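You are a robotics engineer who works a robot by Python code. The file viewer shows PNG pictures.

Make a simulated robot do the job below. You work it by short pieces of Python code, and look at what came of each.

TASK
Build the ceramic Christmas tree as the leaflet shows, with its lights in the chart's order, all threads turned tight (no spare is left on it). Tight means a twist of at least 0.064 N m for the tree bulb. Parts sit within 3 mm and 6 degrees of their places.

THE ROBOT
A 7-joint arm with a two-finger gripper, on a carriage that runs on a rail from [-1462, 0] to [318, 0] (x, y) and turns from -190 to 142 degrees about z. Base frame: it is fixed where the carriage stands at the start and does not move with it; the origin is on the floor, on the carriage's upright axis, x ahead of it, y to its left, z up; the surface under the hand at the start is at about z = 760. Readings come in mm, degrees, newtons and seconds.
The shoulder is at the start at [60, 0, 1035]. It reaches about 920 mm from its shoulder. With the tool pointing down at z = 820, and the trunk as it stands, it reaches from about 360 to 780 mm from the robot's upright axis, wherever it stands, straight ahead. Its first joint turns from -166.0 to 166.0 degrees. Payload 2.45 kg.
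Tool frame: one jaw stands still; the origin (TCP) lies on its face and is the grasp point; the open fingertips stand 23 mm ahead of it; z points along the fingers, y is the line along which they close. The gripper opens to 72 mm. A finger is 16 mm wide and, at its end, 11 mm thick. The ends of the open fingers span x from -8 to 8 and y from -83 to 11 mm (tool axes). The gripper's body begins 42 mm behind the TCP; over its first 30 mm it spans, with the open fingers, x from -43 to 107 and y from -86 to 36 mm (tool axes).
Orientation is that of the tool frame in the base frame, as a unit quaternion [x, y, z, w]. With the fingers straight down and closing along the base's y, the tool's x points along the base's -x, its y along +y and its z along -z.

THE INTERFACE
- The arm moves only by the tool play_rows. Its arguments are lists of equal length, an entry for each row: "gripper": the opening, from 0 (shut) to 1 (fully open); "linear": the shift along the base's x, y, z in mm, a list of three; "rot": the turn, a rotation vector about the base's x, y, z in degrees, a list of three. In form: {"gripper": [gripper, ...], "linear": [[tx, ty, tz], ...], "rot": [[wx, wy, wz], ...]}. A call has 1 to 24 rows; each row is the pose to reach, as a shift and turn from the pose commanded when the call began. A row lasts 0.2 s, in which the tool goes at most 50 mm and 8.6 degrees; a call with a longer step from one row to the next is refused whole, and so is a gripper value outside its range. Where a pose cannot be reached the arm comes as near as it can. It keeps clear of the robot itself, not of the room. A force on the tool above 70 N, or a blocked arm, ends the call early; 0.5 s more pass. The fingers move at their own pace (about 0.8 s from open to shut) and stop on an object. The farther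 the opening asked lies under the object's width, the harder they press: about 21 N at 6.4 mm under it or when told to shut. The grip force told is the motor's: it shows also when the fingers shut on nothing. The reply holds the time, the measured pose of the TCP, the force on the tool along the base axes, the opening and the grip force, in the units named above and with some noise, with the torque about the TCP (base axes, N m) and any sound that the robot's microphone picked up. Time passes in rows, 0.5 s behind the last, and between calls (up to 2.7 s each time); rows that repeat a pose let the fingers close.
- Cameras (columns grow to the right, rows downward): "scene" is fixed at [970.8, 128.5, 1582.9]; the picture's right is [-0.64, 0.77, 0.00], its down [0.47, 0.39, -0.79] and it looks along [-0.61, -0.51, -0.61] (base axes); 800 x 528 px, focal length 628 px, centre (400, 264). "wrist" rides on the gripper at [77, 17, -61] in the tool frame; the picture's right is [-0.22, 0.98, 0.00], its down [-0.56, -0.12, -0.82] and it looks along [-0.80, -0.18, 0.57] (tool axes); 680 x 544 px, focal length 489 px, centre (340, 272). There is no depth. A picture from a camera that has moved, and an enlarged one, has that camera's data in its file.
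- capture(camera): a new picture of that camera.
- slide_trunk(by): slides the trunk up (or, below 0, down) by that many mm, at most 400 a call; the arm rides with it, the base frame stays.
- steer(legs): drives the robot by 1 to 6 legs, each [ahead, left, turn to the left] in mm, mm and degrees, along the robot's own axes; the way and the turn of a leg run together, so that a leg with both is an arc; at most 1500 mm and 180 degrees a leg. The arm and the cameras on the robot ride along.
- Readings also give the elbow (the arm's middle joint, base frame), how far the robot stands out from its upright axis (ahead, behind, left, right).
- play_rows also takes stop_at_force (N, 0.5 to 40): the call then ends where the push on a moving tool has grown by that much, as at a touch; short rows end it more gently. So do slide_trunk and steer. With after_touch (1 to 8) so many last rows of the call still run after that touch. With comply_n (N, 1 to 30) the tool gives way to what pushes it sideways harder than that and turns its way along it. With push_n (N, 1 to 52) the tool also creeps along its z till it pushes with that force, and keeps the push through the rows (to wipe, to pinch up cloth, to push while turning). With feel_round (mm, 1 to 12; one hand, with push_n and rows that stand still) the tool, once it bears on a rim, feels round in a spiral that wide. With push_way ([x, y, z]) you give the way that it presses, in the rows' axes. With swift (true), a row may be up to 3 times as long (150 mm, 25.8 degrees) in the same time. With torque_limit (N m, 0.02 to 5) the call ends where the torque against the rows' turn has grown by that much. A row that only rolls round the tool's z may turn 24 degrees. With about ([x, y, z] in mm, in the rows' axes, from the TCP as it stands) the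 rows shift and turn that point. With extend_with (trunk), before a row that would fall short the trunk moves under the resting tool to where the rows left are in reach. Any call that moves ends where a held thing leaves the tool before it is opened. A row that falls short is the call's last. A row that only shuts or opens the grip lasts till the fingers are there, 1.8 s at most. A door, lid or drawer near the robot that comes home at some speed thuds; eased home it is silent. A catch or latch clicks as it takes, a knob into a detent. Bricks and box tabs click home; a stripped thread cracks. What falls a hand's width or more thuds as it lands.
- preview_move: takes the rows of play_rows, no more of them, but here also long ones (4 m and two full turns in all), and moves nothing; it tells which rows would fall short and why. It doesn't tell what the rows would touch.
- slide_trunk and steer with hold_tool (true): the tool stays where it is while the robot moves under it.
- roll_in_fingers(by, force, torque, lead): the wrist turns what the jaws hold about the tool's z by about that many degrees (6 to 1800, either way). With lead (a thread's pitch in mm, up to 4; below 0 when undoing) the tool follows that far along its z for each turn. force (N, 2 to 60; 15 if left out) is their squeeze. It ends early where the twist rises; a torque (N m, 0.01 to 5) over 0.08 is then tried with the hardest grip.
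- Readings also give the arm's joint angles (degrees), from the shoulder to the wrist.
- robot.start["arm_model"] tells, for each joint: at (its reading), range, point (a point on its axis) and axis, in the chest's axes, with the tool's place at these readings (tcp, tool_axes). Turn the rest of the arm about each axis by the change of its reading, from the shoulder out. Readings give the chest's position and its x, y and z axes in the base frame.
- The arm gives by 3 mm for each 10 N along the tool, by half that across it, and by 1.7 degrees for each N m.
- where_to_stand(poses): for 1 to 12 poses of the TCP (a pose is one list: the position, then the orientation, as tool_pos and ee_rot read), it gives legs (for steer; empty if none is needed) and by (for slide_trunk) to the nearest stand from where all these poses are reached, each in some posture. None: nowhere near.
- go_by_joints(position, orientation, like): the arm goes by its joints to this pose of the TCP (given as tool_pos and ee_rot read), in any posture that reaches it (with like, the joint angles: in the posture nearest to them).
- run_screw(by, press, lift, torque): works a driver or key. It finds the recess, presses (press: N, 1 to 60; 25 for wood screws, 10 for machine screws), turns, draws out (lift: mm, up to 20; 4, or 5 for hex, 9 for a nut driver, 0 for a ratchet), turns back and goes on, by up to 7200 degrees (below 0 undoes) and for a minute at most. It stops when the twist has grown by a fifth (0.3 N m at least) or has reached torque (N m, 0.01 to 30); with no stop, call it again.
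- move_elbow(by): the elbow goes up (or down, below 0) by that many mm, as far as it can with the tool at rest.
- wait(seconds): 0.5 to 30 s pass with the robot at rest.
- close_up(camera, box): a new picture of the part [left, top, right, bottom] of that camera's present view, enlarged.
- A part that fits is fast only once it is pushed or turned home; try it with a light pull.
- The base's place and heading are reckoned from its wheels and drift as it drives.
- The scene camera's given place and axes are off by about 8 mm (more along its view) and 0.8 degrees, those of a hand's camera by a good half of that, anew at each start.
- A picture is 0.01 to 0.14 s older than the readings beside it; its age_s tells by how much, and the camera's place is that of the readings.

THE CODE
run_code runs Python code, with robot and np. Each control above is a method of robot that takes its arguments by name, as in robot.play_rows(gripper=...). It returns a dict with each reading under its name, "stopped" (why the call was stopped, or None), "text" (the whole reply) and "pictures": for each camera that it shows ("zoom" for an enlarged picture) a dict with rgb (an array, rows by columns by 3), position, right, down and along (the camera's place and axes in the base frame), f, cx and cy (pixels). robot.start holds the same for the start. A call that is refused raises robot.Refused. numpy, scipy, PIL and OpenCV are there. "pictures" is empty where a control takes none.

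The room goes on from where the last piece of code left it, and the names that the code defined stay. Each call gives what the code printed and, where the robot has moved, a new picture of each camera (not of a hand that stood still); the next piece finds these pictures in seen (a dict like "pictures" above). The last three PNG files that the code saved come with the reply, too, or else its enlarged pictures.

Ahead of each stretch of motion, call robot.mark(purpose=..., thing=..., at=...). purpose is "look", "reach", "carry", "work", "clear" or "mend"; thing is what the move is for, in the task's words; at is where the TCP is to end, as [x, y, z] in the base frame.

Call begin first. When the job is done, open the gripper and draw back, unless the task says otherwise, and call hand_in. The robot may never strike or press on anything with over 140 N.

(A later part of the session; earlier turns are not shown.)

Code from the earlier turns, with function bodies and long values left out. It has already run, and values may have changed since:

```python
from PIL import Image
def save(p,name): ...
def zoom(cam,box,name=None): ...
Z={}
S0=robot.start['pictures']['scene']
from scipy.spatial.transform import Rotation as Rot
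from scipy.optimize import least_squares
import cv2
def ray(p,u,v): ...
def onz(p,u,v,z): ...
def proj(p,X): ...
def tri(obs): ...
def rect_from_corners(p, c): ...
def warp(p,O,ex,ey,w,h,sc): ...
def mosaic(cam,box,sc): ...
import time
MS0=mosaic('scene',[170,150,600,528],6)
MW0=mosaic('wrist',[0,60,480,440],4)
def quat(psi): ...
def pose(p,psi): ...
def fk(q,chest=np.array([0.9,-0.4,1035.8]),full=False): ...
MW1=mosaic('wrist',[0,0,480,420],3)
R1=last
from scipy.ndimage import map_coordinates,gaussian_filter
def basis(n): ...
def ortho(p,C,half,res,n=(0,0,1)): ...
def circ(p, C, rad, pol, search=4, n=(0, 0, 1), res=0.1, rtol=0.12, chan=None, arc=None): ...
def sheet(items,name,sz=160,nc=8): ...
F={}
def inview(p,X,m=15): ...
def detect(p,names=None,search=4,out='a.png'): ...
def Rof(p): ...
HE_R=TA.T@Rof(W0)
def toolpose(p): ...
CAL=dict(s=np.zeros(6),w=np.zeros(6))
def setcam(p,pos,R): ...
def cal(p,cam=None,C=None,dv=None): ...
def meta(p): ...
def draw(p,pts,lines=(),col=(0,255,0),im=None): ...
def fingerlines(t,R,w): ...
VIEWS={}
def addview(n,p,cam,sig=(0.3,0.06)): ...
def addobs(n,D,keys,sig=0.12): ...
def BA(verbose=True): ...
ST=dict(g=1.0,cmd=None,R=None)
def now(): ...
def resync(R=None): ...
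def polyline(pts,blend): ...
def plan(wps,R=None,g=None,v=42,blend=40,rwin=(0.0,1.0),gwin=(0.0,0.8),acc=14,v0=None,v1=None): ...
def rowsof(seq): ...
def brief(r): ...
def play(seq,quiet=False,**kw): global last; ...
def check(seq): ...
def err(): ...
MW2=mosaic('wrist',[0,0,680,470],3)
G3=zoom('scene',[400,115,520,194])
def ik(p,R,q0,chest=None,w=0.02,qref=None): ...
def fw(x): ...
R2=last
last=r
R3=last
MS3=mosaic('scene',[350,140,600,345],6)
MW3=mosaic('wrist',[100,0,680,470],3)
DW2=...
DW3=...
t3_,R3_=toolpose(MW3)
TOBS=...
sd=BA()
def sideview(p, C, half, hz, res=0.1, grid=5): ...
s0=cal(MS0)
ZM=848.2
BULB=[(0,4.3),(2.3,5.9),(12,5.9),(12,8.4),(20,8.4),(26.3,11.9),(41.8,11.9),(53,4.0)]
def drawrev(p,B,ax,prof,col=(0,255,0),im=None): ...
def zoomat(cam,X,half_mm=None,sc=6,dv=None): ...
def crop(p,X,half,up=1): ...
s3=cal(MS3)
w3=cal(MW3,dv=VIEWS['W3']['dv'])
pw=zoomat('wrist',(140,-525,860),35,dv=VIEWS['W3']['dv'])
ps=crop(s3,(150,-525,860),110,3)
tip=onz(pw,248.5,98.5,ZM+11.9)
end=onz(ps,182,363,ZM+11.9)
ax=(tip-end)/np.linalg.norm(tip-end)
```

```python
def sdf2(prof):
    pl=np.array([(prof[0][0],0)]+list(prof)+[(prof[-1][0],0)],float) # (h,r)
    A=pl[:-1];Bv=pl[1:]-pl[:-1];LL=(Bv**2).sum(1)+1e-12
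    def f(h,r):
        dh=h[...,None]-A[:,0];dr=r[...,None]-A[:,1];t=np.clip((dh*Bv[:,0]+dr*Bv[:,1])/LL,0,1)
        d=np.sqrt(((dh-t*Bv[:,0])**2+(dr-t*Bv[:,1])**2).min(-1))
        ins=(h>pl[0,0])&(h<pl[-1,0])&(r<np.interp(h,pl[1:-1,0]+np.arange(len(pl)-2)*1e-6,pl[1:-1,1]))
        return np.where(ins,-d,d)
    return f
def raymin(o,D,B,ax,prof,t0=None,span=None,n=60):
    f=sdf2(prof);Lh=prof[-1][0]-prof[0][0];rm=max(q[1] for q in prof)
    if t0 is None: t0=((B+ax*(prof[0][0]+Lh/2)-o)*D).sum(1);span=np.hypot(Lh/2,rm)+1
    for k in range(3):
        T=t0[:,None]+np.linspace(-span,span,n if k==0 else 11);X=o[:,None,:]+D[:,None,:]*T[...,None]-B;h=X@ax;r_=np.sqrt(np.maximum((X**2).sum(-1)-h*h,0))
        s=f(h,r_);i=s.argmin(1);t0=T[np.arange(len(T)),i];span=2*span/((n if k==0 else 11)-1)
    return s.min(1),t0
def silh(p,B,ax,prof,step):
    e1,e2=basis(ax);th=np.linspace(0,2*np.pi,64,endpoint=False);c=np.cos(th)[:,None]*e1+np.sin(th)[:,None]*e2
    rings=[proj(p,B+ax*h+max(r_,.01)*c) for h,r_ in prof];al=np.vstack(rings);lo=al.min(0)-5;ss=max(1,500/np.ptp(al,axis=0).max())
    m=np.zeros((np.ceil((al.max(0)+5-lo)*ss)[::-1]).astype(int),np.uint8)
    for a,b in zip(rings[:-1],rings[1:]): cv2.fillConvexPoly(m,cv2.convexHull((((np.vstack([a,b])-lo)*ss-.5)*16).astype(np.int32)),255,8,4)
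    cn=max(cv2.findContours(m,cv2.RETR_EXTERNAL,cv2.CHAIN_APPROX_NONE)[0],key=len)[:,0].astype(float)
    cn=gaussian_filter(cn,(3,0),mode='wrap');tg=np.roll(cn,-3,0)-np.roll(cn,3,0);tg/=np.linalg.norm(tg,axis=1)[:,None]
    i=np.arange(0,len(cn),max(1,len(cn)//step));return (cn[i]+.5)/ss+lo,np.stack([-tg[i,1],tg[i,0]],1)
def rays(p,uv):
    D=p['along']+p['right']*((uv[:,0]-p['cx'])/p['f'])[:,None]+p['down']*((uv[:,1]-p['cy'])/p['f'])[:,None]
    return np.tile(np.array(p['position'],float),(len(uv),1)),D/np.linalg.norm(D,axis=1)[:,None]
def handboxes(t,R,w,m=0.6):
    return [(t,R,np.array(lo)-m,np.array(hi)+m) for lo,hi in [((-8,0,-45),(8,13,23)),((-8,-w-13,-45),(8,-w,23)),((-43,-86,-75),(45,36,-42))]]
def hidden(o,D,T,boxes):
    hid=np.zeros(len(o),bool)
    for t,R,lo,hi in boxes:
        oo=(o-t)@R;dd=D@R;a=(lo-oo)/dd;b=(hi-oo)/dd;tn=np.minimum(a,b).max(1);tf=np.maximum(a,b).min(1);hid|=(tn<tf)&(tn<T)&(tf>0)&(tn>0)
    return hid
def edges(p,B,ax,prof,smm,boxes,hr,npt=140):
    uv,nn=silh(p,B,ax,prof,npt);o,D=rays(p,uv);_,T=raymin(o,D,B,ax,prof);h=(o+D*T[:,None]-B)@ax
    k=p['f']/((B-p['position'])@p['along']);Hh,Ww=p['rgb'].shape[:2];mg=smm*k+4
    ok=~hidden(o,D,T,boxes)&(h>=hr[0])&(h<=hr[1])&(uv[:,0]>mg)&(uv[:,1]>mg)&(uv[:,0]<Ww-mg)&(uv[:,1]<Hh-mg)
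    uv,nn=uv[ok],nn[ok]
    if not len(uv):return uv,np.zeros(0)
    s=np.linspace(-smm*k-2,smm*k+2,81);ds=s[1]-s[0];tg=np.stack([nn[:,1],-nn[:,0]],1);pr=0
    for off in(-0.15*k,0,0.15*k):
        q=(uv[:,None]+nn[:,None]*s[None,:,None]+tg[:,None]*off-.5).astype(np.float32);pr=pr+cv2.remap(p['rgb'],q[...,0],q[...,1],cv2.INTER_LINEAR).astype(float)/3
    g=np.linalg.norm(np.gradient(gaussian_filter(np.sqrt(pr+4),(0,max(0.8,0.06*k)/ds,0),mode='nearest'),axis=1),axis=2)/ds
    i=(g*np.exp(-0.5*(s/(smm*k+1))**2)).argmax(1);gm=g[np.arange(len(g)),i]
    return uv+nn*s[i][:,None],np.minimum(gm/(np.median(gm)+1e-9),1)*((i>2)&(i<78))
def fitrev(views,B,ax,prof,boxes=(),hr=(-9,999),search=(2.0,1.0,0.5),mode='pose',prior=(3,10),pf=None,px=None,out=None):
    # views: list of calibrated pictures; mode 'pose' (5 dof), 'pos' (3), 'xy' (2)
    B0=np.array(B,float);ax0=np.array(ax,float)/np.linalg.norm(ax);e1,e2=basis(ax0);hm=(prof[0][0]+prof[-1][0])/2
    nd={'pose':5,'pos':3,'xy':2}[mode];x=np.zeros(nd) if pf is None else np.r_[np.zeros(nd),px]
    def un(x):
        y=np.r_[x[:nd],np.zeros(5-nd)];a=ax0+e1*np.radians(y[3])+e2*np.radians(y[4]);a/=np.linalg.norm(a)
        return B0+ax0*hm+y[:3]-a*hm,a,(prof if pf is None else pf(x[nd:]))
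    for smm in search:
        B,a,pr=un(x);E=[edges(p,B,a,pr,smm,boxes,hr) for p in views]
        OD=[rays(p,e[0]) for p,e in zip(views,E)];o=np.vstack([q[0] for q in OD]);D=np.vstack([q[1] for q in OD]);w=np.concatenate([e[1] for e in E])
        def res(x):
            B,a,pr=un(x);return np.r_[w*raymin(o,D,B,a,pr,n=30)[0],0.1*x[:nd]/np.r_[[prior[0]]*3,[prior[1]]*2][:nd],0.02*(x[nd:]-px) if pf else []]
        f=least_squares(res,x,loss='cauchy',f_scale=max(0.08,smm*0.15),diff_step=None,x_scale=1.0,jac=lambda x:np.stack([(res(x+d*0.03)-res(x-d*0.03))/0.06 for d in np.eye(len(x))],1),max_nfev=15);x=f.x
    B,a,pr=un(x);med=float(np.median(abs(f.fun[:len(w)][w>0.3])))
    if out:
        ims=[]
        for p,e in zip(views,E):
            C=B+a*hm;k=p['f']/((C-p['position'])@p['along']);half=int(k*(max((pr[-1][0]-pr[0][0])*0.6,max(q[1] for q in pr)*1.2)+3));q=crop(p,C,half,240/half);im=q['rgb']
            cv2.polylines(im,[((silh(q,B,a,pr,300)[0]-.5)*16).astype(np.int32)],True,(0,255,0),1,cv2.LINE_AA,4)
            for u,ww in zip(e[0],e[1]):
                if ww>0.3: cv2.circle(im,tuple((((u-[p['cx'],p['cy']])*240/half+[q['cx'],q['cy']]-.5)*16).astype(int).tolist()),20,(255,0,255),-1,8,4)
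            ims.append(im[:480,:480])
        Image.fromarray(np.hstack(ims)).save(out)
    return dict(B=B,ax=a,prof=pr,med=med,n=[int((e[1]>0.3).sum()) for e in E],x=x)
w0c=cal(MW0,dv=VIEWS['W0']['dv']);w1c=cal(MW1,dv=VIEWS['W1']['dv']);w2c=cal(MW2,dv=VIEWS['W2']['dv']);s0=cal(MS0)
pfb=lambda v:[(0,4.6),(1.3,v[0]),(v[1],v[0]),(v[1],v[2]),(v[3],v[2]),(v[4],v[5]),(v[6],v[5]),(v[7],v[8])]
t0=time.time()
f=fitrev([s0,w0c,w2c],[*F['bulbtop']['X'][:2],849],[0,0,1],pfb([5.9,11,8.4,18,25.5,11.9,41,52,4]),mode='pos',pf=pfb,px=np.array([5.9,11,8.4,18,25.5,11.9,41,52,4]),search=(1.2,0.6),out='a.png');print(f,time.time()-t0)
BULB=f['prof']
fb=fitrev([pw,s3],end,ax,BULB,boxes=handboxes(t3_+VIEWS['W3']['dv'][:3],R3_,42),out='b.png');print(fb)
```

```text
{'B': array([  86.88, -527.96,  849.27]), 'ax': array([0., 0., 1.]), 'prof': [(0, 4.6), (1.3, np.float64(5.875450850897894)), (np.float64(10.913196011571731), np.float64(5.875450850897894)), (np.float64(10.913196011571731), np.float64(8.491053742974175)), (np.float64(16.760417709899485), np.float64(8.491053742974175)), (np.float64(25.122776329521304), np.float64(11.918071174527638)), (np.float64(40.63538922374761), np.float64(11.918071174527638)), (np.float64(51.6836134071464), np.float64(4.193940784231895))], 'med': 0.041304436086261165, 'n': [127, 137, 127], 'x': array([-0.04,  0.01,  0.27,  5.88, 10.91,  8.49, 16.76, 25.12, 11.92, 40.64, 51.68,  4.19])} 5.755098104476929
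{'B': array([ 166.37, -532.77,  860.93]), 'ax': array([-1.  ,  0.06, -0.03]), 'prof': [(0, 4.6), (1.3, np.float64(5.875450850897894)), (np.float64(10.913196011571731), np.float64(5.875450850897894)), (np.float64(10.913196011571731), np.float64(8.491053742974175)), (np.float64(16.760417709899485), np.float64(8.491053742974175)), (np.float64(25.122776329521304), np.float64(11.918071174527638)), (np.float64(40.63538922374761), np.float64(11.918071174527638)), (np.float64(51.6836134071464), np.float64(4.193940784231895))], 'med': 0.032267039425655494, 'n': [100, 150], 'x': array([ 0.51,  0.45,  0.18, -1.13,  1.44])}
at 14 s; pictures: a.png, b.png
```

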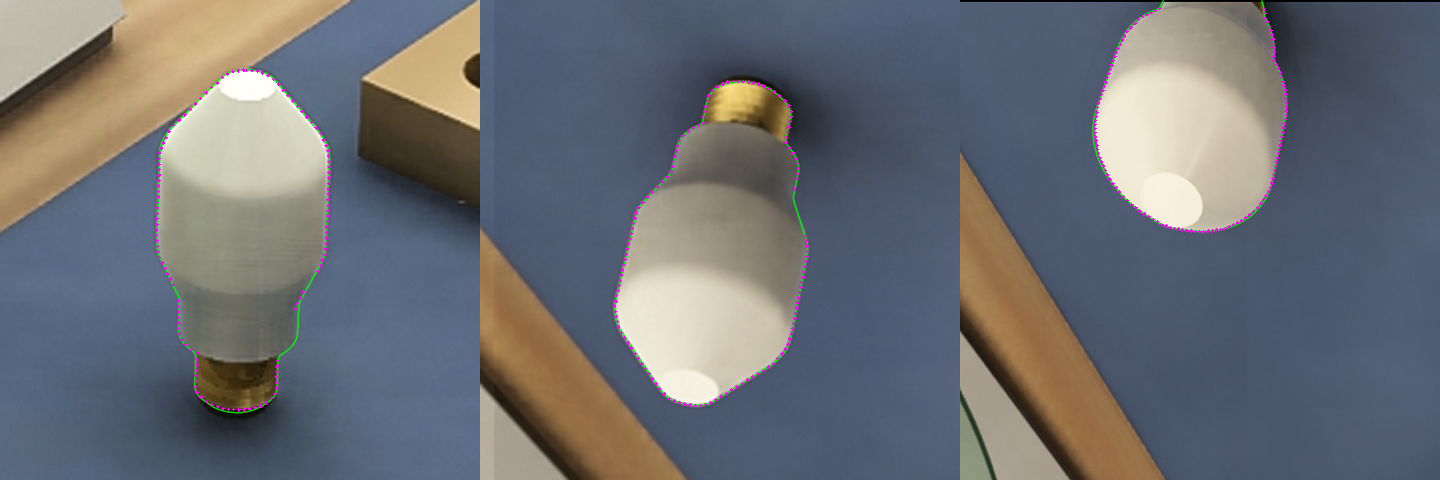

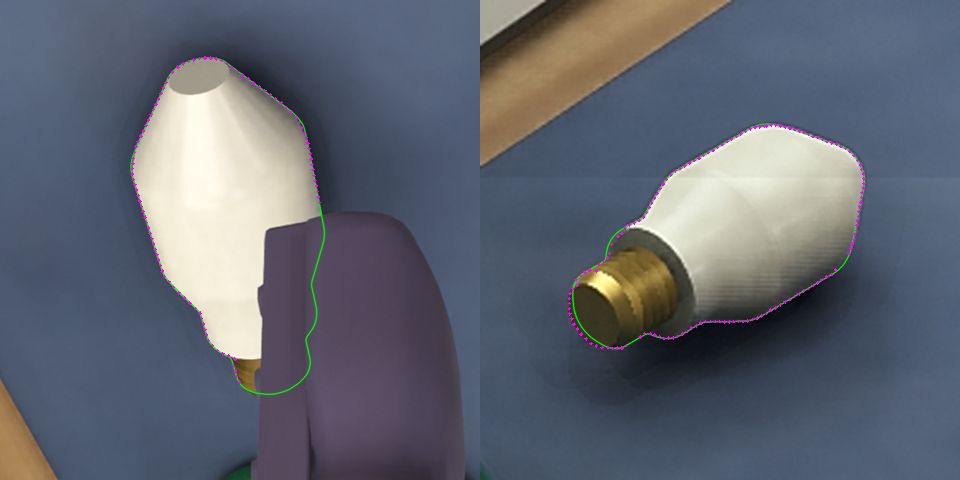

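```python
BULB=[(0,4.6)]+[(float(h)+0.7,float(r_)) for h,r_ in BULB[1:]];BULB[1]=(1.3,5.9)
HE_t=np.array([77.0,17.3,-61.0]);CAL['w'][:3]=np.array([73.86,19.22,-60.41])-HE_t
CHR=Rot.from_rotvec([0,0,0.0031]).as_matrix();CH=np.array([259.5,0.4,965.3]);CHS=[]
def campose(p):
    R=Rof(p)@HE_R.T; return np.array(p['position'])-R@HE_t,R
def toolpose(p): return p['tool'] if 'tool' in p else campose(p)
def fuse(r,p=None,verbose=False):
    ch=CH.copy()
    if abs(r['chest position'][2]-CH[2])>2.5: ch[2]=r['chest position'][2]
    X,O=fk(r['joint angles'],np.zeros(3));X=ch+CHR@X;O=CHR@O
    ts=[np.array(r['tool_pos']),X];Rs=[Rot.from_quat(r['ee_rot']),Rot.from_matrix(O)];w=[1,1]
    if p is not None: c=campose(p);ts.append(c[0]);Rs.append(Rot.from_matrix(c[1]));w.append(0.6)
    if verbose:print(np.array(ts))
    return np.average(ts,0,w),Rot.concatenate(Rs).mean(w).as_matrix()
for n,r_,M in(('W1',R1,MW1),('W2',R2,MW2),('W3',R3,MW3)):
    M['tool']=fuse(r_,M,True);VIEWS[n]['p']['tool']=M['tool'];VIEWS[n]['sig']=(0.5,0.08)
sd=BA()
for k in ['r1h1','r3h1','r3h6','blk','bulbtop','cone','basehole','t1s0','t1s180','t2s270','t3s45']: print(k,F[k]['X'],sd[k])
_zoom=zoom
def now():
    p=robot.capture(camera='wrist')['pictures']['wrist']; p['tool']=fuse(last,p); ST['tool']=p['tool']; return p['tool'][0],Rot.from_matrix(p['tool'][1]),p
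def zoomat(cam,X,half_mm=None,sc=6,dv=None):
    base=cal(S0) if cam=='scene' else cal(now()[2],'wrist',dv=dv)
    u,v=proj(base,X);Wd,Ht=(800,528) if cam=='scene' else (680,544)
    if half_mm: sc=min(sc,Ht/2/(half_mm*base['f']/((np.array(X)-base['position'])@base['along'])))
    sc=max(sc,1.01);w,h=Wd/sc,Ht/sc;x0=float(np.clip(u-w/2,0,Wd-w));y0=float(np.clip(v-h/2,0,Ht-h))
    p=zoom(cam,[x0,y0,x0+w,y0+h])
    if cam=='wrist':p['tool']=base['tool']
    return cal(p,cam,dv=dv)
s0=cal(MS0);s3=cal(MS3)
pw=zoomat('wrist',(140,-530,860),35,dv=VIEWS['W3']['dv'])
fb=fitrev([pw,s3],fb['B']+[.7,-1,0],fb['ax'],BULB,boxes=handboxes(*MW3['tool'],42));print(fb['B'],fb['ax'].round(3).tolist(),fb['med'])
print('cuff',onz(cal(S0),492,183,780),'star top',tri([(s3,792,316),(cal(MW0,dv=VIEWS['W0']['dv']),861,508)]))
```

```text
[[  31.8  -291.7  1099.2 ]
 [  31.12 -291.52 1098.81]
 [  31.21 -291.49 1100.16]]
[[  66.4  -473.6  1010.5 ]
 [  67.82 -474.7  1010.52]
 [  68.13 -473.3  1009.2 ]]
[[  87.1  -512.5   960.5 ]
 [  87.21 -512.65  960.72]
 [  86.6  -511.17  958.84]]
cost 16.43185583536905 226
scene [ 2.55 -2.5   1.18  0.16  0.42 -0.36] [2.73 2.54 1.75 0.05 0.06 0.14]
wrist [-3.18  2.13  0.44 -0.31 -0.14 -0.12] [0.33 0.35 0.35 0.07 0.06 0.14]
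S0 rms px 0.016 
SC rms px 0.051 
W0 rms px 0.044 [ 0.89  0.61 -0.59 -0.02  0.02  0.01]
W1 rms px 0.029 [-0.14 -0.65  0.09  0.    0.04  0.02]
W2 rms px 0.015 [ 0.15  0.53 -0.21  0.02 -0.03 -0.05]
W3 rms px 0.021 [-0.07  0.08  0.14 -0.02 -0.    0.03]
tool pts [[-0.31, -0.19], [0.08, -0.17], [0.64, 0.54], [-0.6, -0.3], [-0.0, 0.33], [0.26, 0.37], [-0.59, -0.07], [0.18, 0.32], [0.68, -0.04], [-0.71, -0.8], [0.23, -0.86], [0.32, 0.07]]
r1h1 [  -1.33 -371.27  860.51] [0.5  0.51 0.49]
r3h1 [  -1.29 -275.7   860.51] [0.63 0.64 0.49]
r3h6 [ 222.67 -275.72  860.51] [0.72 0.7  0.49]
blk [   8.5  -539.49  862.42] [0.48 0.48 0.54]
bulbtop [  87.23 -529.56  901.45] [0.42 0.43 0.47]
cone [ 231.52 -536.49  902.38] [0.59 0.58 0.46]
basehole [ 375.87 -382.24  904.42] [0.9  0.85 0.46]
t1s0 [ 762.95 -345.44  871.54] [1.72 1.71 0.52]
t1s180 [ 597.81 -345.41  871.54] [1.37 1.33 0.52]
t2s270 [ 536.03 -568.14  871.54] [1.2  1.2  0.52]
t3s45 [ 388.6  -487.92  871.54] [0.87 0.86 0.52]
[ 167.44 -534.54  861.23] [-0.998, 0.059, -0.024] 0.03343511254980282
cuff [-240.19 -567.57  780.  ] star top (array([  -6.68, -455.11,  903.55]), [0.13, 0.13])
at 14 s; pictures: 119_zoom.png
```

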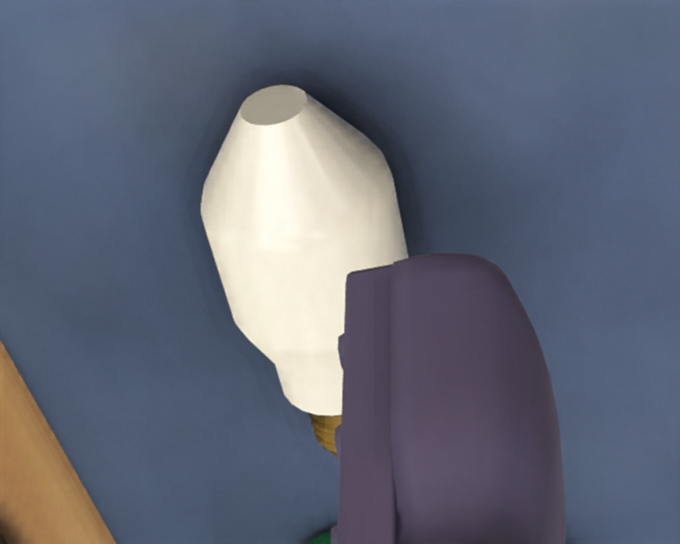

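```python
ZM=848.6
def ori(psi,al=0): return quat(psi)*Rot.from_rotvec([0,np.radians(al),0])
def plan(wps,R=None,g=None,v=42,blend=40,rwin=(0.0,1.0),gwin=(0.0,0.8),acc=14,v0=None,v1=None,roll=0,start=None,rmax=8.2):
    p0,R0,g0=start or (ST['cmd'],ST['R'],ST['g']);R=R0 if R is None else R;g=g0 if g is None else g
    P_=polyline([p0]+list(wps),blend);s=np.r_[0,np.cumsum(np.linalg.norm(np.diff(P_,axis=0),axis=1))];Ls=max(s[-1],1e-6)
    rz=lambda a:Rot.from_rotvec([0,0,np.radians(a)])
    rv=(R*(R0*rz(roll)).inv()).as_rotvec();Rf=lambda x:Rot.from_rotvec(rv*x)*R0*rz(roll*x)
    ang=max(np.degrees((Rf(x+.01)*Rf(x).inv()).magnitude())*100 for x in(0,.25,.5,.75,.99))
    def sm(u,w): x=np.clip((u-w[0])/(w[1]-w[0]),0,1);return 0.7*x+0.3*x*x*(3-2*x)
    for n in range(1,200):
        i=np.arange(n);vel=np.minimum.reduce([np.full(n,float(v)),(v0 or acc*0.6)+acc*i,(v1 or acc*0.4)+acc*(n-1-i)])
        if vel.sum()<Ls: continue
        u=np.cumsum(vel)/vel.sum()
        if np.diff(np.r_[0,sm(u,rwin)]).max()*ang<=rmax:break
    pos=np.stack([np.interp(u*Ls,s,P_[:,k]) for k in range(3)],1)
    return [(pos[k],Rf(sm(u[k],rwin)),float(g0+(g-g0)*sm(u[k],gwin))) for k in range(n)]
def rowsof(seq):
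    out=[];prev=np.zeros(3)
    for q in seq:
        rv=(q[1]*ST['R'].inv()).as_rotvec();a=np.linalg.norm(rv)
        if a>1e-6:
            alt=rv*(a-2*np.pi)/a
            if np.linalg.norm(alt-prev)<np.linalg.norm(rv-prev):rv=alt
        prev=rv;out.append(np.degrees(rv).round(3).tolist())
    return dict(gripper=[float(np.clip(q[2],0,1)) for q in seq],linear=[(q[0]-ST['cmd']).round(3).tolist() for q in seq],rot=out)
def ringpts(c,prof,n=24):
    th=np.linspace(0,2*np.pi,n,endpoint=False);return np.vstack([np.stack([c[0]+r_*np.cos(th),c[1]+r_*np.sin(th),np.full(n,c[2]+h)],1) for h,r_ in prof])
def cen(nm): return np.mean([F[k]['X'] for k in F if k.startswith(nm+'s')],0)
ENV={}
ENV['base']=ringpts([*F['basehole']['X'][:2],ZM],[(56,21),(40,33),(25,48),(8,65)])
for nm,R_ in(('t1',91),('t2',72),('t3',53)): ENV[nm]=ringpts([*cen(nm)[:2],ZM],[(56,21),(40,30),(23,R_),(23,R_-14)],48)
ENV['cone']=ringpts([*F['cone']['X'][:2],ZM],[(54,8.5),(42,9),(25,22),(8,33)])
ENV['star']=np.array([(-6.7+dx,-455+dy,z) for dx,z in((0,904),(21,890),(-21,890),(13,866),(-13,866)) for dy in(-4,4)])
ENV['blk']=np.array([(8.5+dx,-539.5+dy,862.4) for dx in(-17,0,17) for dy in(-17,0,17)])
a_,b_=F['ch4']['X'],F['ch0']['X'];up=(b_-a_)/np.linalg.norm(b_-a_)
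ENV['chart']=np.array([np.array([x,a_[1],a_[2]])+up*s for x in np.arange(10,240,10) for s in np.arange(-30,212,10)])
ENV['leaflet']=np.array([np.array([x,a_[1]+5,a_[2]])+up*s for x in np.arange(340,820,10) for s in np.arange(-30,330,10)])
L=cal(Z['lights'])
TIPS=dict(blueM=(176,289),yelM1=(303,176),yelM2=(490,325),orM1=(351,433),orM2=(633,170),redM1=(451,85),redM2=(388,150),blue15=(296,252),yel21=(531,146),blue22=(492,179),pink23=(453,212),red24=(411,248),pink25=(366,285),blue26=(321,324),red33=(525,245),red34=(484,281))
LP={}
for k,uv in TIPS.items():
    zt=ZM+36 if 'M' in k else 860.5+26
    if k=='redM1': zt-=3
    X=onz(L,*uv,zt);LP[k]=X;ENV[k]=ringpts([X[0],X[1],zt],[(0,1),(-17,7),(-26,6)],8);print(k,X)
def boxd(Q,lo,hi):
    d=np.maximum(np.array(lo)-Q,Q-np.array(hi));return np.linalg.norm(np.maximum(d,0),axis=1)+np.minimum(d.max(1),0)
def clearance(seq,skip=(),show=4,held=None):
    names=[k for k in ENV if k not in skip];Pn=np.vstack([ENV[k] for k in names]);lab=np.concatenate([[i]*len(ENV[k]) for i,k in enumerate(names)]);best={}
    for j,(t,R,g) in enumerate(seq):
        M=R.as_matrix();Q=(Pn-t)@M;w=g*72
        bx={'fixed':((-8,0,-42),(8,13,23)),'moving':((-8,-w-13,-42),(8,-w,23)),'body':((-43,-86,-72),(45,36,-42)),'cam':((45,-10,-100),(110,45,-42)),'wrist':((-50,-50,-240),(50,50,-72))}
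        if held is not None: bx['held']=held
        for bn,(lo,hi) in bx.items():
            d=boxd(Q,lo,hi)
            for i in np.unique(lab[d<60]):
                m=d[lab==i].min()
                if m<best.get(names[i],(99,))[0]:best[names[i]]=(round(float(m),1),bn,j)
            m=min((t+M@np.array([x,y,z]))[2] for x in(lo[0],hi[0]) for y in(lo[1],hi[1]) for z in(lo[2],hi[2]))-ZM
            if m<best.get('mat',(99,))[0]:best['mat']=(round(float(m),1),bn,j)
    b=sorted(best.items(),key=lambda kv:kv[1][0]);print('clear',b[:show]);return b[0][1][0] if b else 99
def check(seq):
    idx=np.unique(np.linspace(0,len(seq)-1,min(24,len(seq))).round().astype(int));t=robot.preview_move(**rowsof([seq[i] for i in idx]))['text'];print('preview',len(seq),t)
    return 'fall short: row' not in t
ST['cmd']=np.array([87.,-513,960]);ST['R']=quat(180)
psi=np.degrees(np.arctan2(-fb['ax'][1],-fb['ax'][0]));Rg=ori(psi,50);G=fb['B']+fb['ax']*33.5;G[2]=ZM+11.8
Tg=G-Rg.apply([-2,-11.9-2,16.6]);print(psi,G,Tg)
seq=plan([Tg+[-15,5,80],Tg+[-8,0,36]],R=Rg,roll=180-psi,g=38/72,rwin=(0,0.9));check(seq);clearance(seq);clearance([(Tg,Rg,38/72)])
print(ik(Tg,Rg,[115,40,0,70,60,70,0]))
```

```text
blueM [ 248.17 -402.53  884.6 ]
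yelM1 [ 113.96 -411.21  884.6 ]
yelM2 [ 164.51 -254.05  884.6 ]
orM1 [ 284.94 -263.02  884.6 ]
orM2 [ -17.54 -264.63  884.6 ]
redM1 [ -32.85 -399.42  881.6 ]
redM2 [  58.5  -387.71  884.6 ]
blue15 [ 180.16 -370.13  886.5 ]
yel21 [   1.85 -322.73  886.5 ]
blue22 [  47.15 -322.81  886.5 ]
pink23 [  90.48 -322.88  886.5 ]
red24 [ 135.45 -322.73  886.5 ]
pink25 [ 180.19 -323.35  886.5 ]
blue26 [ 224.31 -322.97  886.5 ]
red33 [  91.64 -274.98  886.5 ]
red34 [ 135.32 -275.5   886.5 ]
-3.3563528749898293 [ 134.01 -532.58  860.4 ] [ 121.79 -545.79  872.6 ]
preview 33 every row is in reach
clear [('star', (29.4, 'body', 23)), ('mat', (39.1, 'moving', 32)), ('chart', (47.6, 'wrist', 32)), ('blk', (48.9, 'body', 32))]
clear [('mat', (3.1, 'moving', 0)), ('blk', (19.9, 'wrist', 0)), ('chart', (29.5, 'wrist', 0)), ('star', (29.9, 'body', 0))]
(array([121.66,  55.85,  -0.69,  72.72,  11.85, 100.84,  12.22]), np.float64(0.0006105022687394934))
at 14 s; pictures: scene, wrist
```

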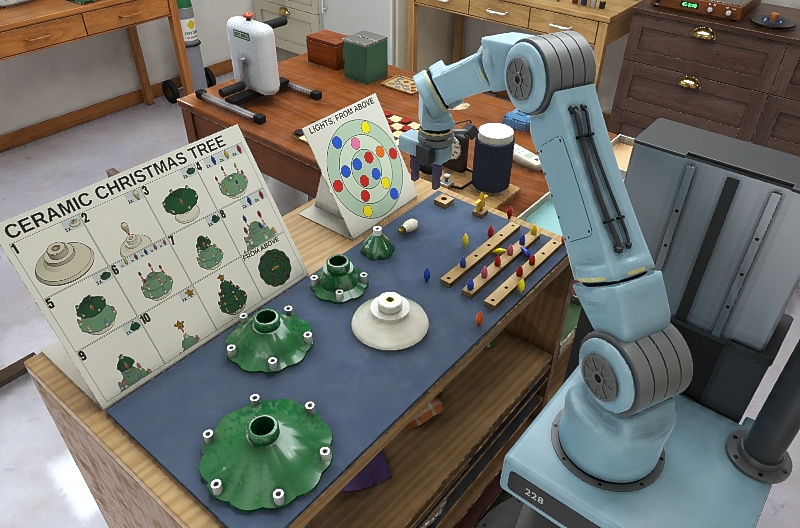

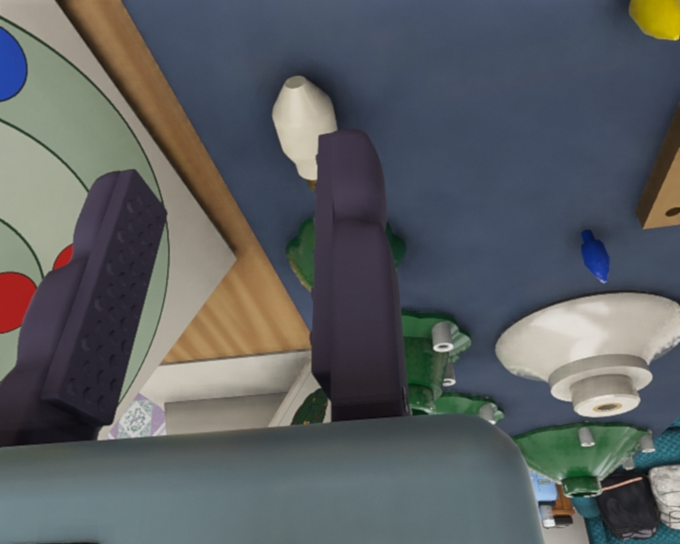

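```python
def plan(wps,R=None,g=None,v=42,blend=40,rwin=(0.0,1.0),gwin=(0.0,0.8),acc=14,v0=None,v1=None,roll=0,start=None,rmax=8.3,ease=0.3):
    p0,R0,g0=start or (ST['cmd'],ST['R'],ST['g']);R=R0 if R is None else R;g=g0 if g is None else g
    P_=polyline([p0]+list(wps),blend);s=np.r_[0,np.cumsum(np.linalg.norm(np.diff(P_,axis=0),axis=1))];Ls=max(s[-1],1e-6)
    rz=lambda a:Rot.from_rotvec([0,0,np.radians(a)])
    rv=(R*(R0*rz(roll)).inv()).as_rotvec();Rf=lambda x:Rot.from_rotvec(rv*x)*R0*rz(roll*x)
    ang=max(np.degrees((Rf(x+.01)*Rf(x).inv()).magnitude())*100 for x in(0,.25,.5,.75,.99))
    def sm(u,w): x=np.clip((u-w[0])/(w[1]-w[0]),0,1);return (1-ease)*x+ease*x*x*(3-2*x)
    for n in range(1,200):
        i=np.arange(n);vel=np.minimum.reduce([np.full(n,float(v)),(v0 or acc*0.6)+acc*i,(v1 or acc*0.4)+acc*(n-1-i)])
        if vel.sum()<Ls: continue
        u=np.cumsum(vel)/vel.sum();ut=(i+1)/n
        if np.diff(np.r_[0,sm(ut,rwin)]).max()*ang<=rmax:break
    pos=np.stack([np.interp(u*Ls,s,P_[:,k]) for k in range(3)],1)
    return [(pos[k],Rf(sm(ut[k],rwin)),float(g0+(g-g0)*sm(ut[k],gwin))) for k in range(n)]
def safeplay(seq,minclear=8,skip=(),held=None,**kw):
    c=clearance(seq,skip,held=held)
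    if not check(seq) or c<minclear: raise RuntimeError('not played')
    return play(seq,**kw)
seq=plan([Tg+[-15,5,85],Tg+[-8,0,36]],R=Rg,roll=180-psi,g=38/72,ease=0);print(len(seq))
robot.mark(purpose='mend',thing='tree bulb',at=Tg.tolist())
safeplay(seq);t,R,p=err()
```

```text
23
clear [('star', (24.6, 'body', 20)), ('mat', (29.2, 'moving', 19)), ('blk', (41.7, 'body', 16)), ('chart', (46.4, 'wrist', 21))]
preview 23 every row is in reach
time_s: 19.1 | tool_pos: [113.7, -545.5, 908.2] | wrist_force: [-0.1, 0.1, -0.1] | moment: [0.01, -0.03, -0.02] | width: 38.0 | grasp_force: 0.0 | joint angles: [108.4, 56.3, -28.5, 70.9, 17.6, 121.9, -4.9] | joints allow a turn about the tool's z of: [210.0, -150.0]
at [ 114.06 -544.94  908.67] pos err [0.27 0.85 0.06] rot err [ 0.17  0.21 -0.15]
at 19 s; pictures: scene, wrist
```

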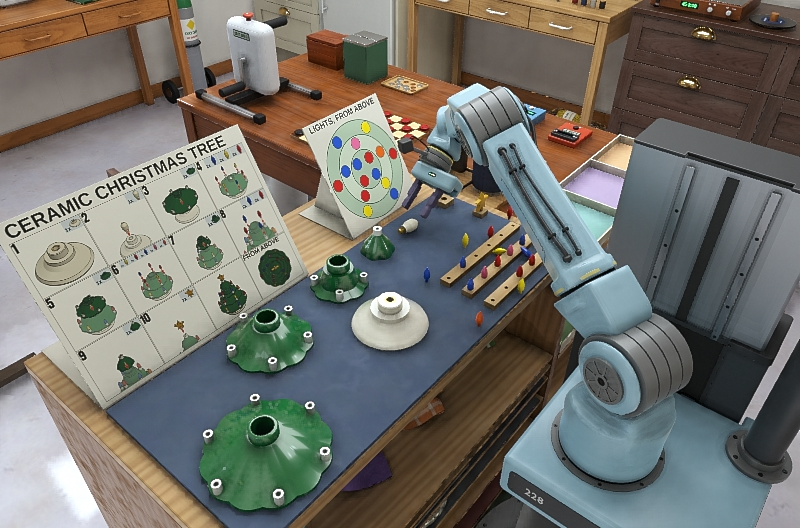

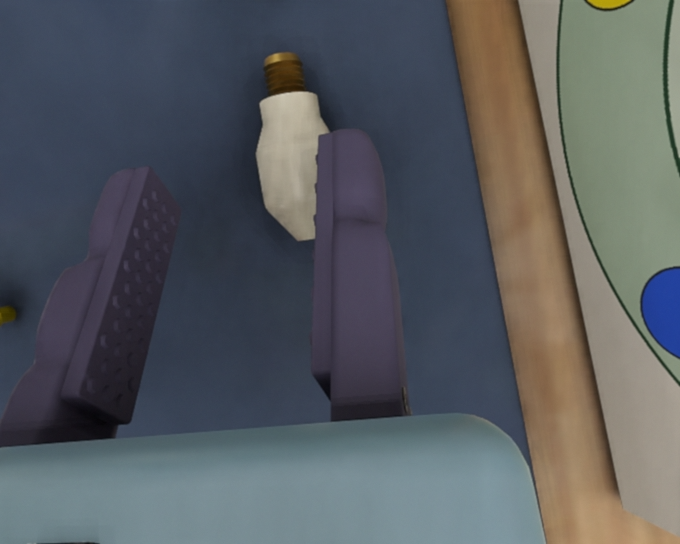

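```python
R4=last
pw=zoomat('wrist',G,40);ps=zoomat('scene',G+[0,0,20]);bx=handboxes(*pw['tool'],38)
f1=fitrev([pw],fb['B'],fb['ax'],BULB,boxes=bx,mode='pos',prior=(1.5,5),out='a.png');print(f1['B']-fb['B'],f1['med'])
f2=fitrev([pw,ps],fb['B'],fb['ax'],BULB,boxes=bx,out='b.png');print(f2['B'],f2['ax'].round(3).tolist(),f2['med'],f2['B']+f2['ax']*33.5)
q=crop(ps,G+[-5,0,30],160,3);Image.fromarray(draw(q,[],fingerlines(*pw['tool'],38))).save('c.png')
```

```text
[0.52 0.13 0.32] 0.022643731653894692
[ 167.84 -534.4   861.4 ] [-0.998, 0.06, -0.022] 0.04630558014901531 [ 134.41 -532.38  860.67]
at 19 s; pictures: a.png, b.png, c.png
```

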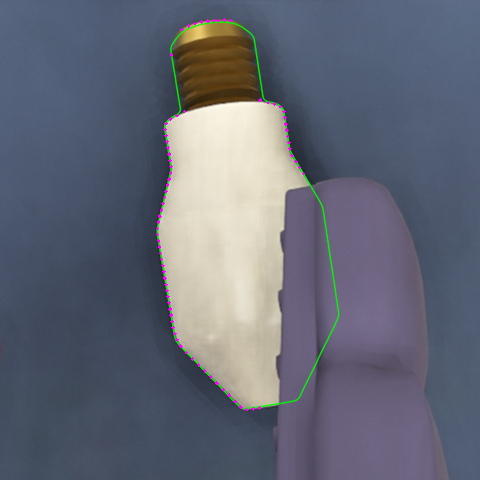

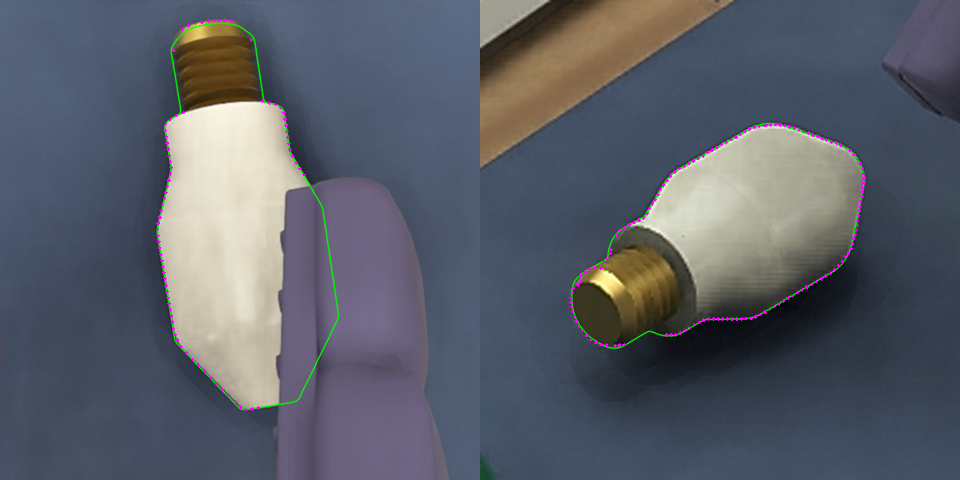

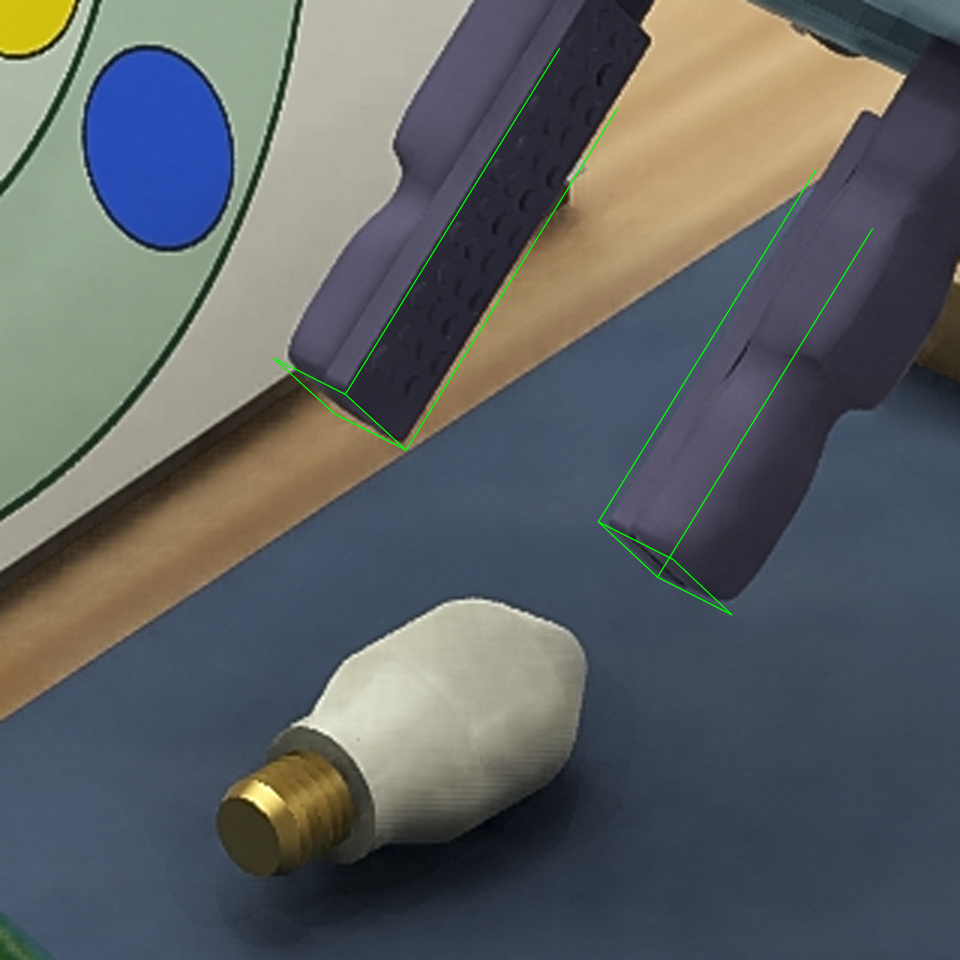

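```python
Tg=Tg+[0.2,-0.3,0.3]
robot.mark(purpose='reach',thing='tree bulb',at=Tg.tolist())
seq=plan([Tg+[-1,0,10],Tg],v=14,acc=5,v1=1.5,blend=8)
Tc=Tg+Rg.apply([0,-1.6,0])
seq+=[(Tg+(Tc-Tg)*.5,Rg,28/72),(Tc,Rg,19.5/72),(Tc,Rg,19.5/72),(Tc,Rg,19.5/72)]
print(len(seq));play(seq);t,R,p=err()
```

```text
10
time_s: 21.9 | tool_pos: [122.7, -544.8, 874.4] | wrist_force: [-0.1, -0.9, -0.3] | mean force: [0.08, -0.25, 0.13] | moment: [-0.05, 0.01, 0.0] | width: 22.6 | grasp_force: 10.2 | joint angles: [107.3, 58.7, -28.7, 73.1, 21.3, 117.8, -5.8] | joints allow a turn about the tool's z of: [220.0, -150.0]
at [ 122.83 -544.92  874.01] pos err [ 0.75 -0.43  1.11] rot err [-0.02  0.19 -0.  ]
at 22 s; pictures: scene, wrist
```

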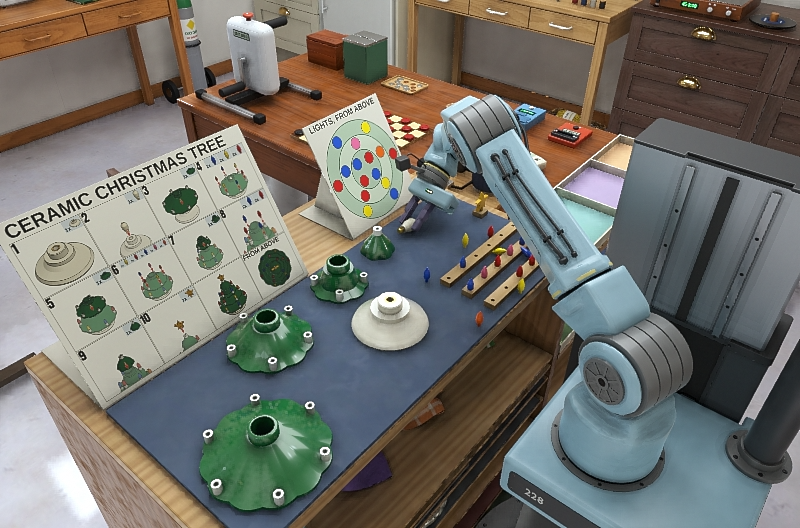

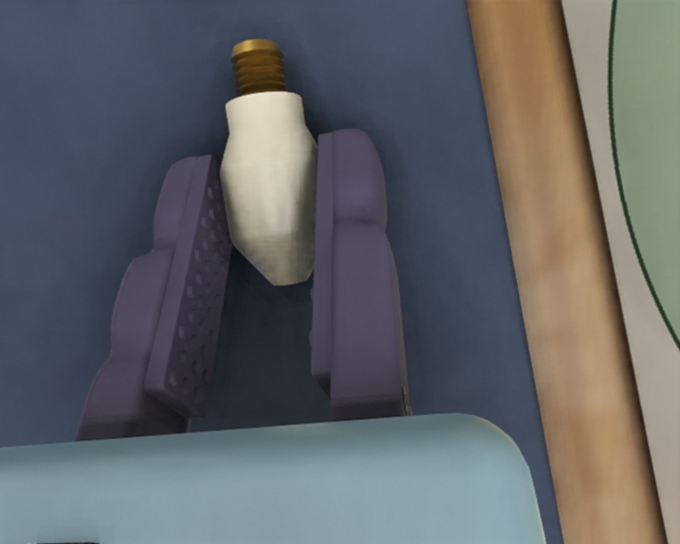

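```python
def fitheld(prof,Bt,axt,w,out='b.png',hr=(-9,999),scene=True,search=(2.0,1.0,0.5),prior=(3,10),half=None):
    t,R,p=now();M=R.as_matrix();B=t+M@Bt;a=M@axt;Lh=prof[-1][0];C=B+a*Lh/2
    vs=[zoomat('wrist',C,half or Lh*0.75)]+([zoomat('scene',C)] if scene else [])
    f=fitrev(vs,B,a,prof,boxes=handboxes(t,M,w),out=out,hr=hr,search=search,prior=prior)
    f['Bt']=M.T@(f['B']-t);f['axt']=M.T@f['ax'];f['vs']=vs
    print('held: B',f['B'],'ax',f['ax'].round(3).tolist(),'| tool B',f['Bt'],'ax',f['axt'].round(3).tolist(),'med',round(f['med'],3),f['n']);return f
t,R,p=now()
hb=fitheld(BULB,R.inv().apply(f2['B']-t),R.inv().apply(f2['ax']),23.8)
def upright(R,axt):
    a=R.apply(axt);c=np.cross(a,[0,0,1.]);s=np.linalg.norm(c);return Rot.from_rotvec(c/max(s,1e-9)*np.arctan2(s,a[2]))*R
BH=F['basehole']['X'].copy()
Ri=upright(ori(180,-40),hb['axt']);Ti=BH+[0,0,12]-Ri.apply(hb['Bt']);print(Ti,Ri.as_matrix())
seq=plan([ST['cmd']+[0,10,110],Ti+[-40,-20,45],Ti],R=Ri,roll=-183,rwin=(0.08,0.96),ease=0,blend=70,rmax=8.55);print(len(seq))
clearance(seq,held=((-8,-24,10),(26,0,46)),show=6);check(seq);clearance([(Ti-[0,0,18],Ri,0.5)])
```

```text
held: B [ 167.32 -536.28  861.4 ] ax [-0.997, 0.072, -0.024] | tool B [ 18.71 -11.24  41.67] ax [-0.663, -0.013, -0.748] med 0.062 [88, 115]
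[ 362.24 -370.42  959.86] [[-0.75  0.    0.66]
 [-0.01  1.   -0.01]
 [-0.66 -0.01 -0.75]]
25
clear [('mat', (-7.9, 'held', 0)), ('base', (8.8, 'held', 23)), ('blk', (23.6, 'wrist', 0)), ('cone', (26.0, 'held', 0)), ('star', (27.3, 'body', 2)), ('chart', (32.9, 'wrist', 0))]
preview 25 every row is in reach
clear [('base', (14.7, 'fixed', 0)), ('blueM', (26.3, 'cam', 0)), ('blue26', (29.0, 'cam', 0)), ('mat', (51.1, 'cam', 0))]
at 22 s; pictures: scene, wrist, b.png
```

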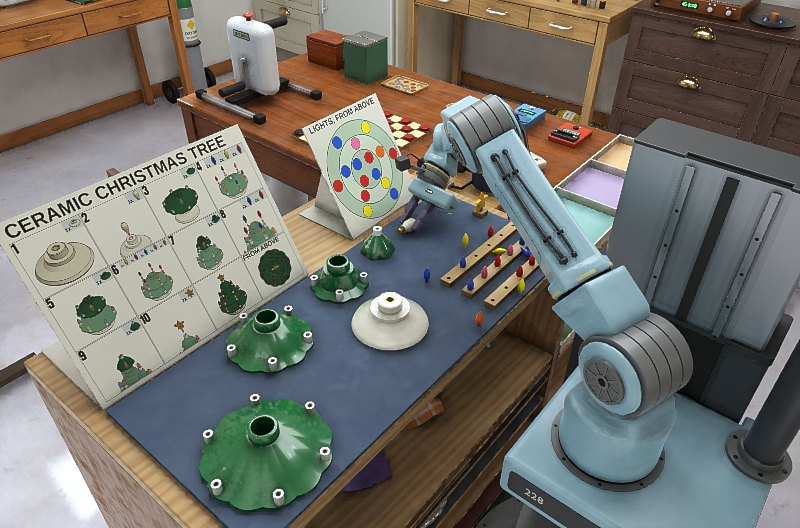

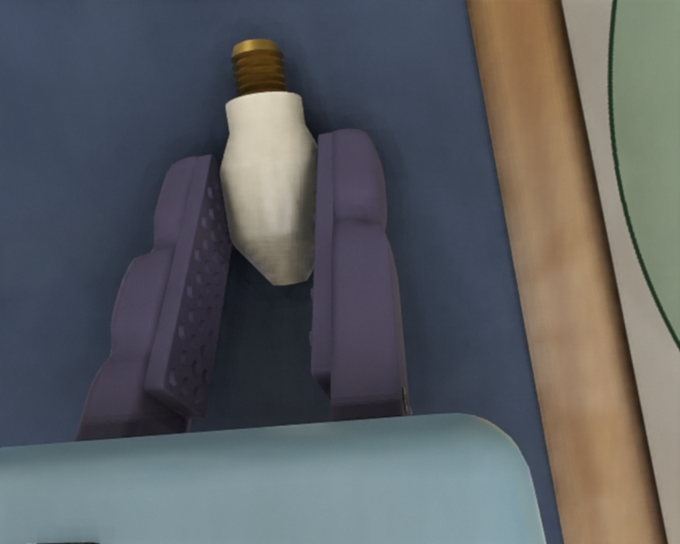

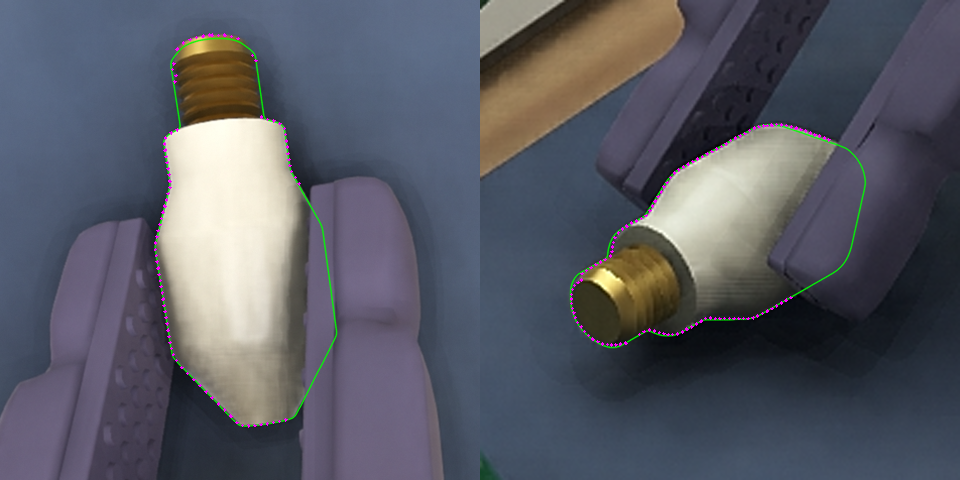

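```python
seq=plan([ST['cmd']+[0,10,120],Ti+[-40,-20,45],Ti],R=Ri,roll=-183,rwin=(0.04,1.0),ease=0,blend=70,rmax=8.55);print(len(seq))
print([round(float((q[0]+q[1].apply(hb['Bt']))[2]),1) for q in seq])
robot.mark(purpose='carry',thing='tree bulb',at=(Ti-[0,0,15]).tolist())
safeplay(seq,minclear=4);t,R,p=err()
hb2=fitheld(BULB,hb['Bt'],hb['axt'],23.8)
```

```text
23
[864.3, 873.2, 888.6, 906.4, 923.8, 939.9, 953.0, 961.1, 964.1, 963.6, 962.3, 961.1, 960.1, 959.4, 958.9, 957.9, 955.2, 950.3, 943.0, 933.0, 923.3, 917.4, 916.4]
clear [('mat', (7.1, 'moving', 0)), ('star', (19.8, 'body', 2)), ('blk', (24.2, 'wrist', 0)), ('base', (32.2, 'moving', 21))]
preview 23 every row is in reach
time_s: 26.9 | tool_pos: [364.2, -370.2, 959.5] | wrist_force: [0.2, 0.6, -0.1] | moment: [0.01, 0.02, 0.01] | width: 22.6 | grasp_force: 10.4 | joint angles: [114.1, 18.2, 14.6, 127.3, 30.3, 62.6, -152.3] | joints allow a turn about the tool's z of: [360.0, -50.0]
at [ 363.72 -370.29  959.69] pos err [ 1.49  0.13 -0.17] rot err [-0.05  0.26  0.09]
held: B [ 376.25 -381.65  916.86] ax [0.001, -0.004, 1.0] | tool B [ 18.96 -10.76  40.56] ax [-0.66, -0.018, -0.751] med 0.084 [105, 98]
at 27 s; pictures: scene, wrist, b.png
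```

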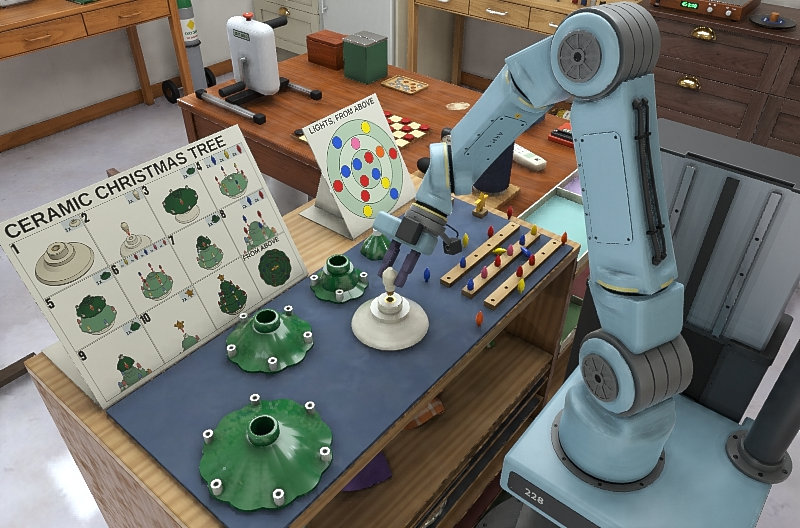

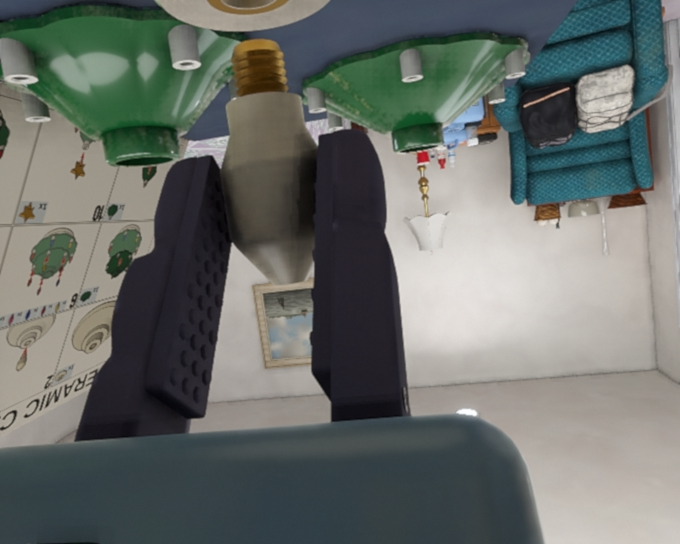

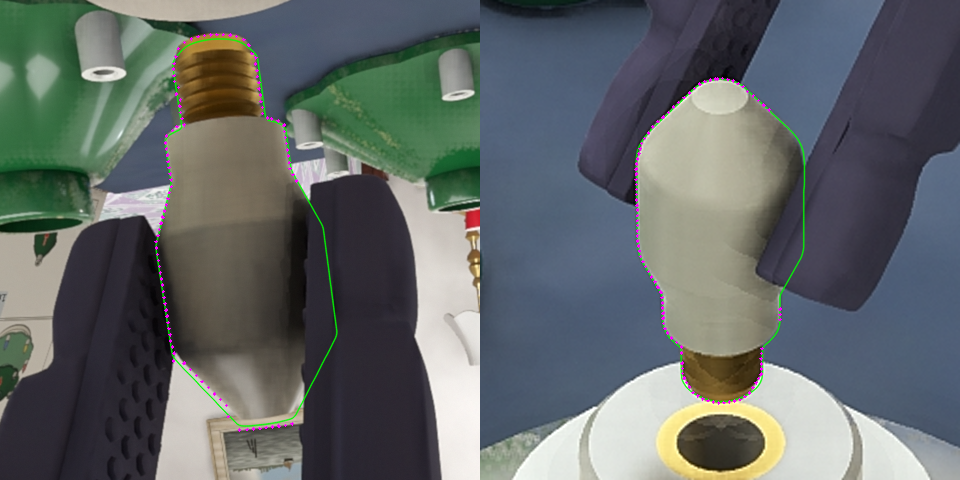

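```python
R5=last
MW5=mosaic('wrist',[0,0,560,170],4);MW5['tool']=ST['tool']
D5=detect(cal(MW5),['t2s126','t2s198','t2s270','t2s342','t1s180','t1s120','t1s60','t1s240'],search=5,out='a.png')
ps=zoomat('scene',BH)
for rad,pol in((6.4,1),(9.4,0),(19.5,-1)):
    d=circ(ps,BH,rad,pol,2,rtol=0.06);print(rad,d['X'],d['r'],d['rms'])
Image.fromarray(drawrev(cal(MW5),BH,[0,0,1],[(0,6.4),(0,9.4),(0,19.5)])[:400,500:1500]).save('b.png')
```

```text
6.4 [ 375.85 -382.24  904.42] 6.416648698754319 0.04223219543102781
9.4 [ 375.77 -382.3   904.42] 9.399530579037537 0.09065545169946677
19.5 [ 375.94 -382.18  904.42] 19.415658743404087 0.05121027243746385
at 27 s; pictures: a.png, b.png
```

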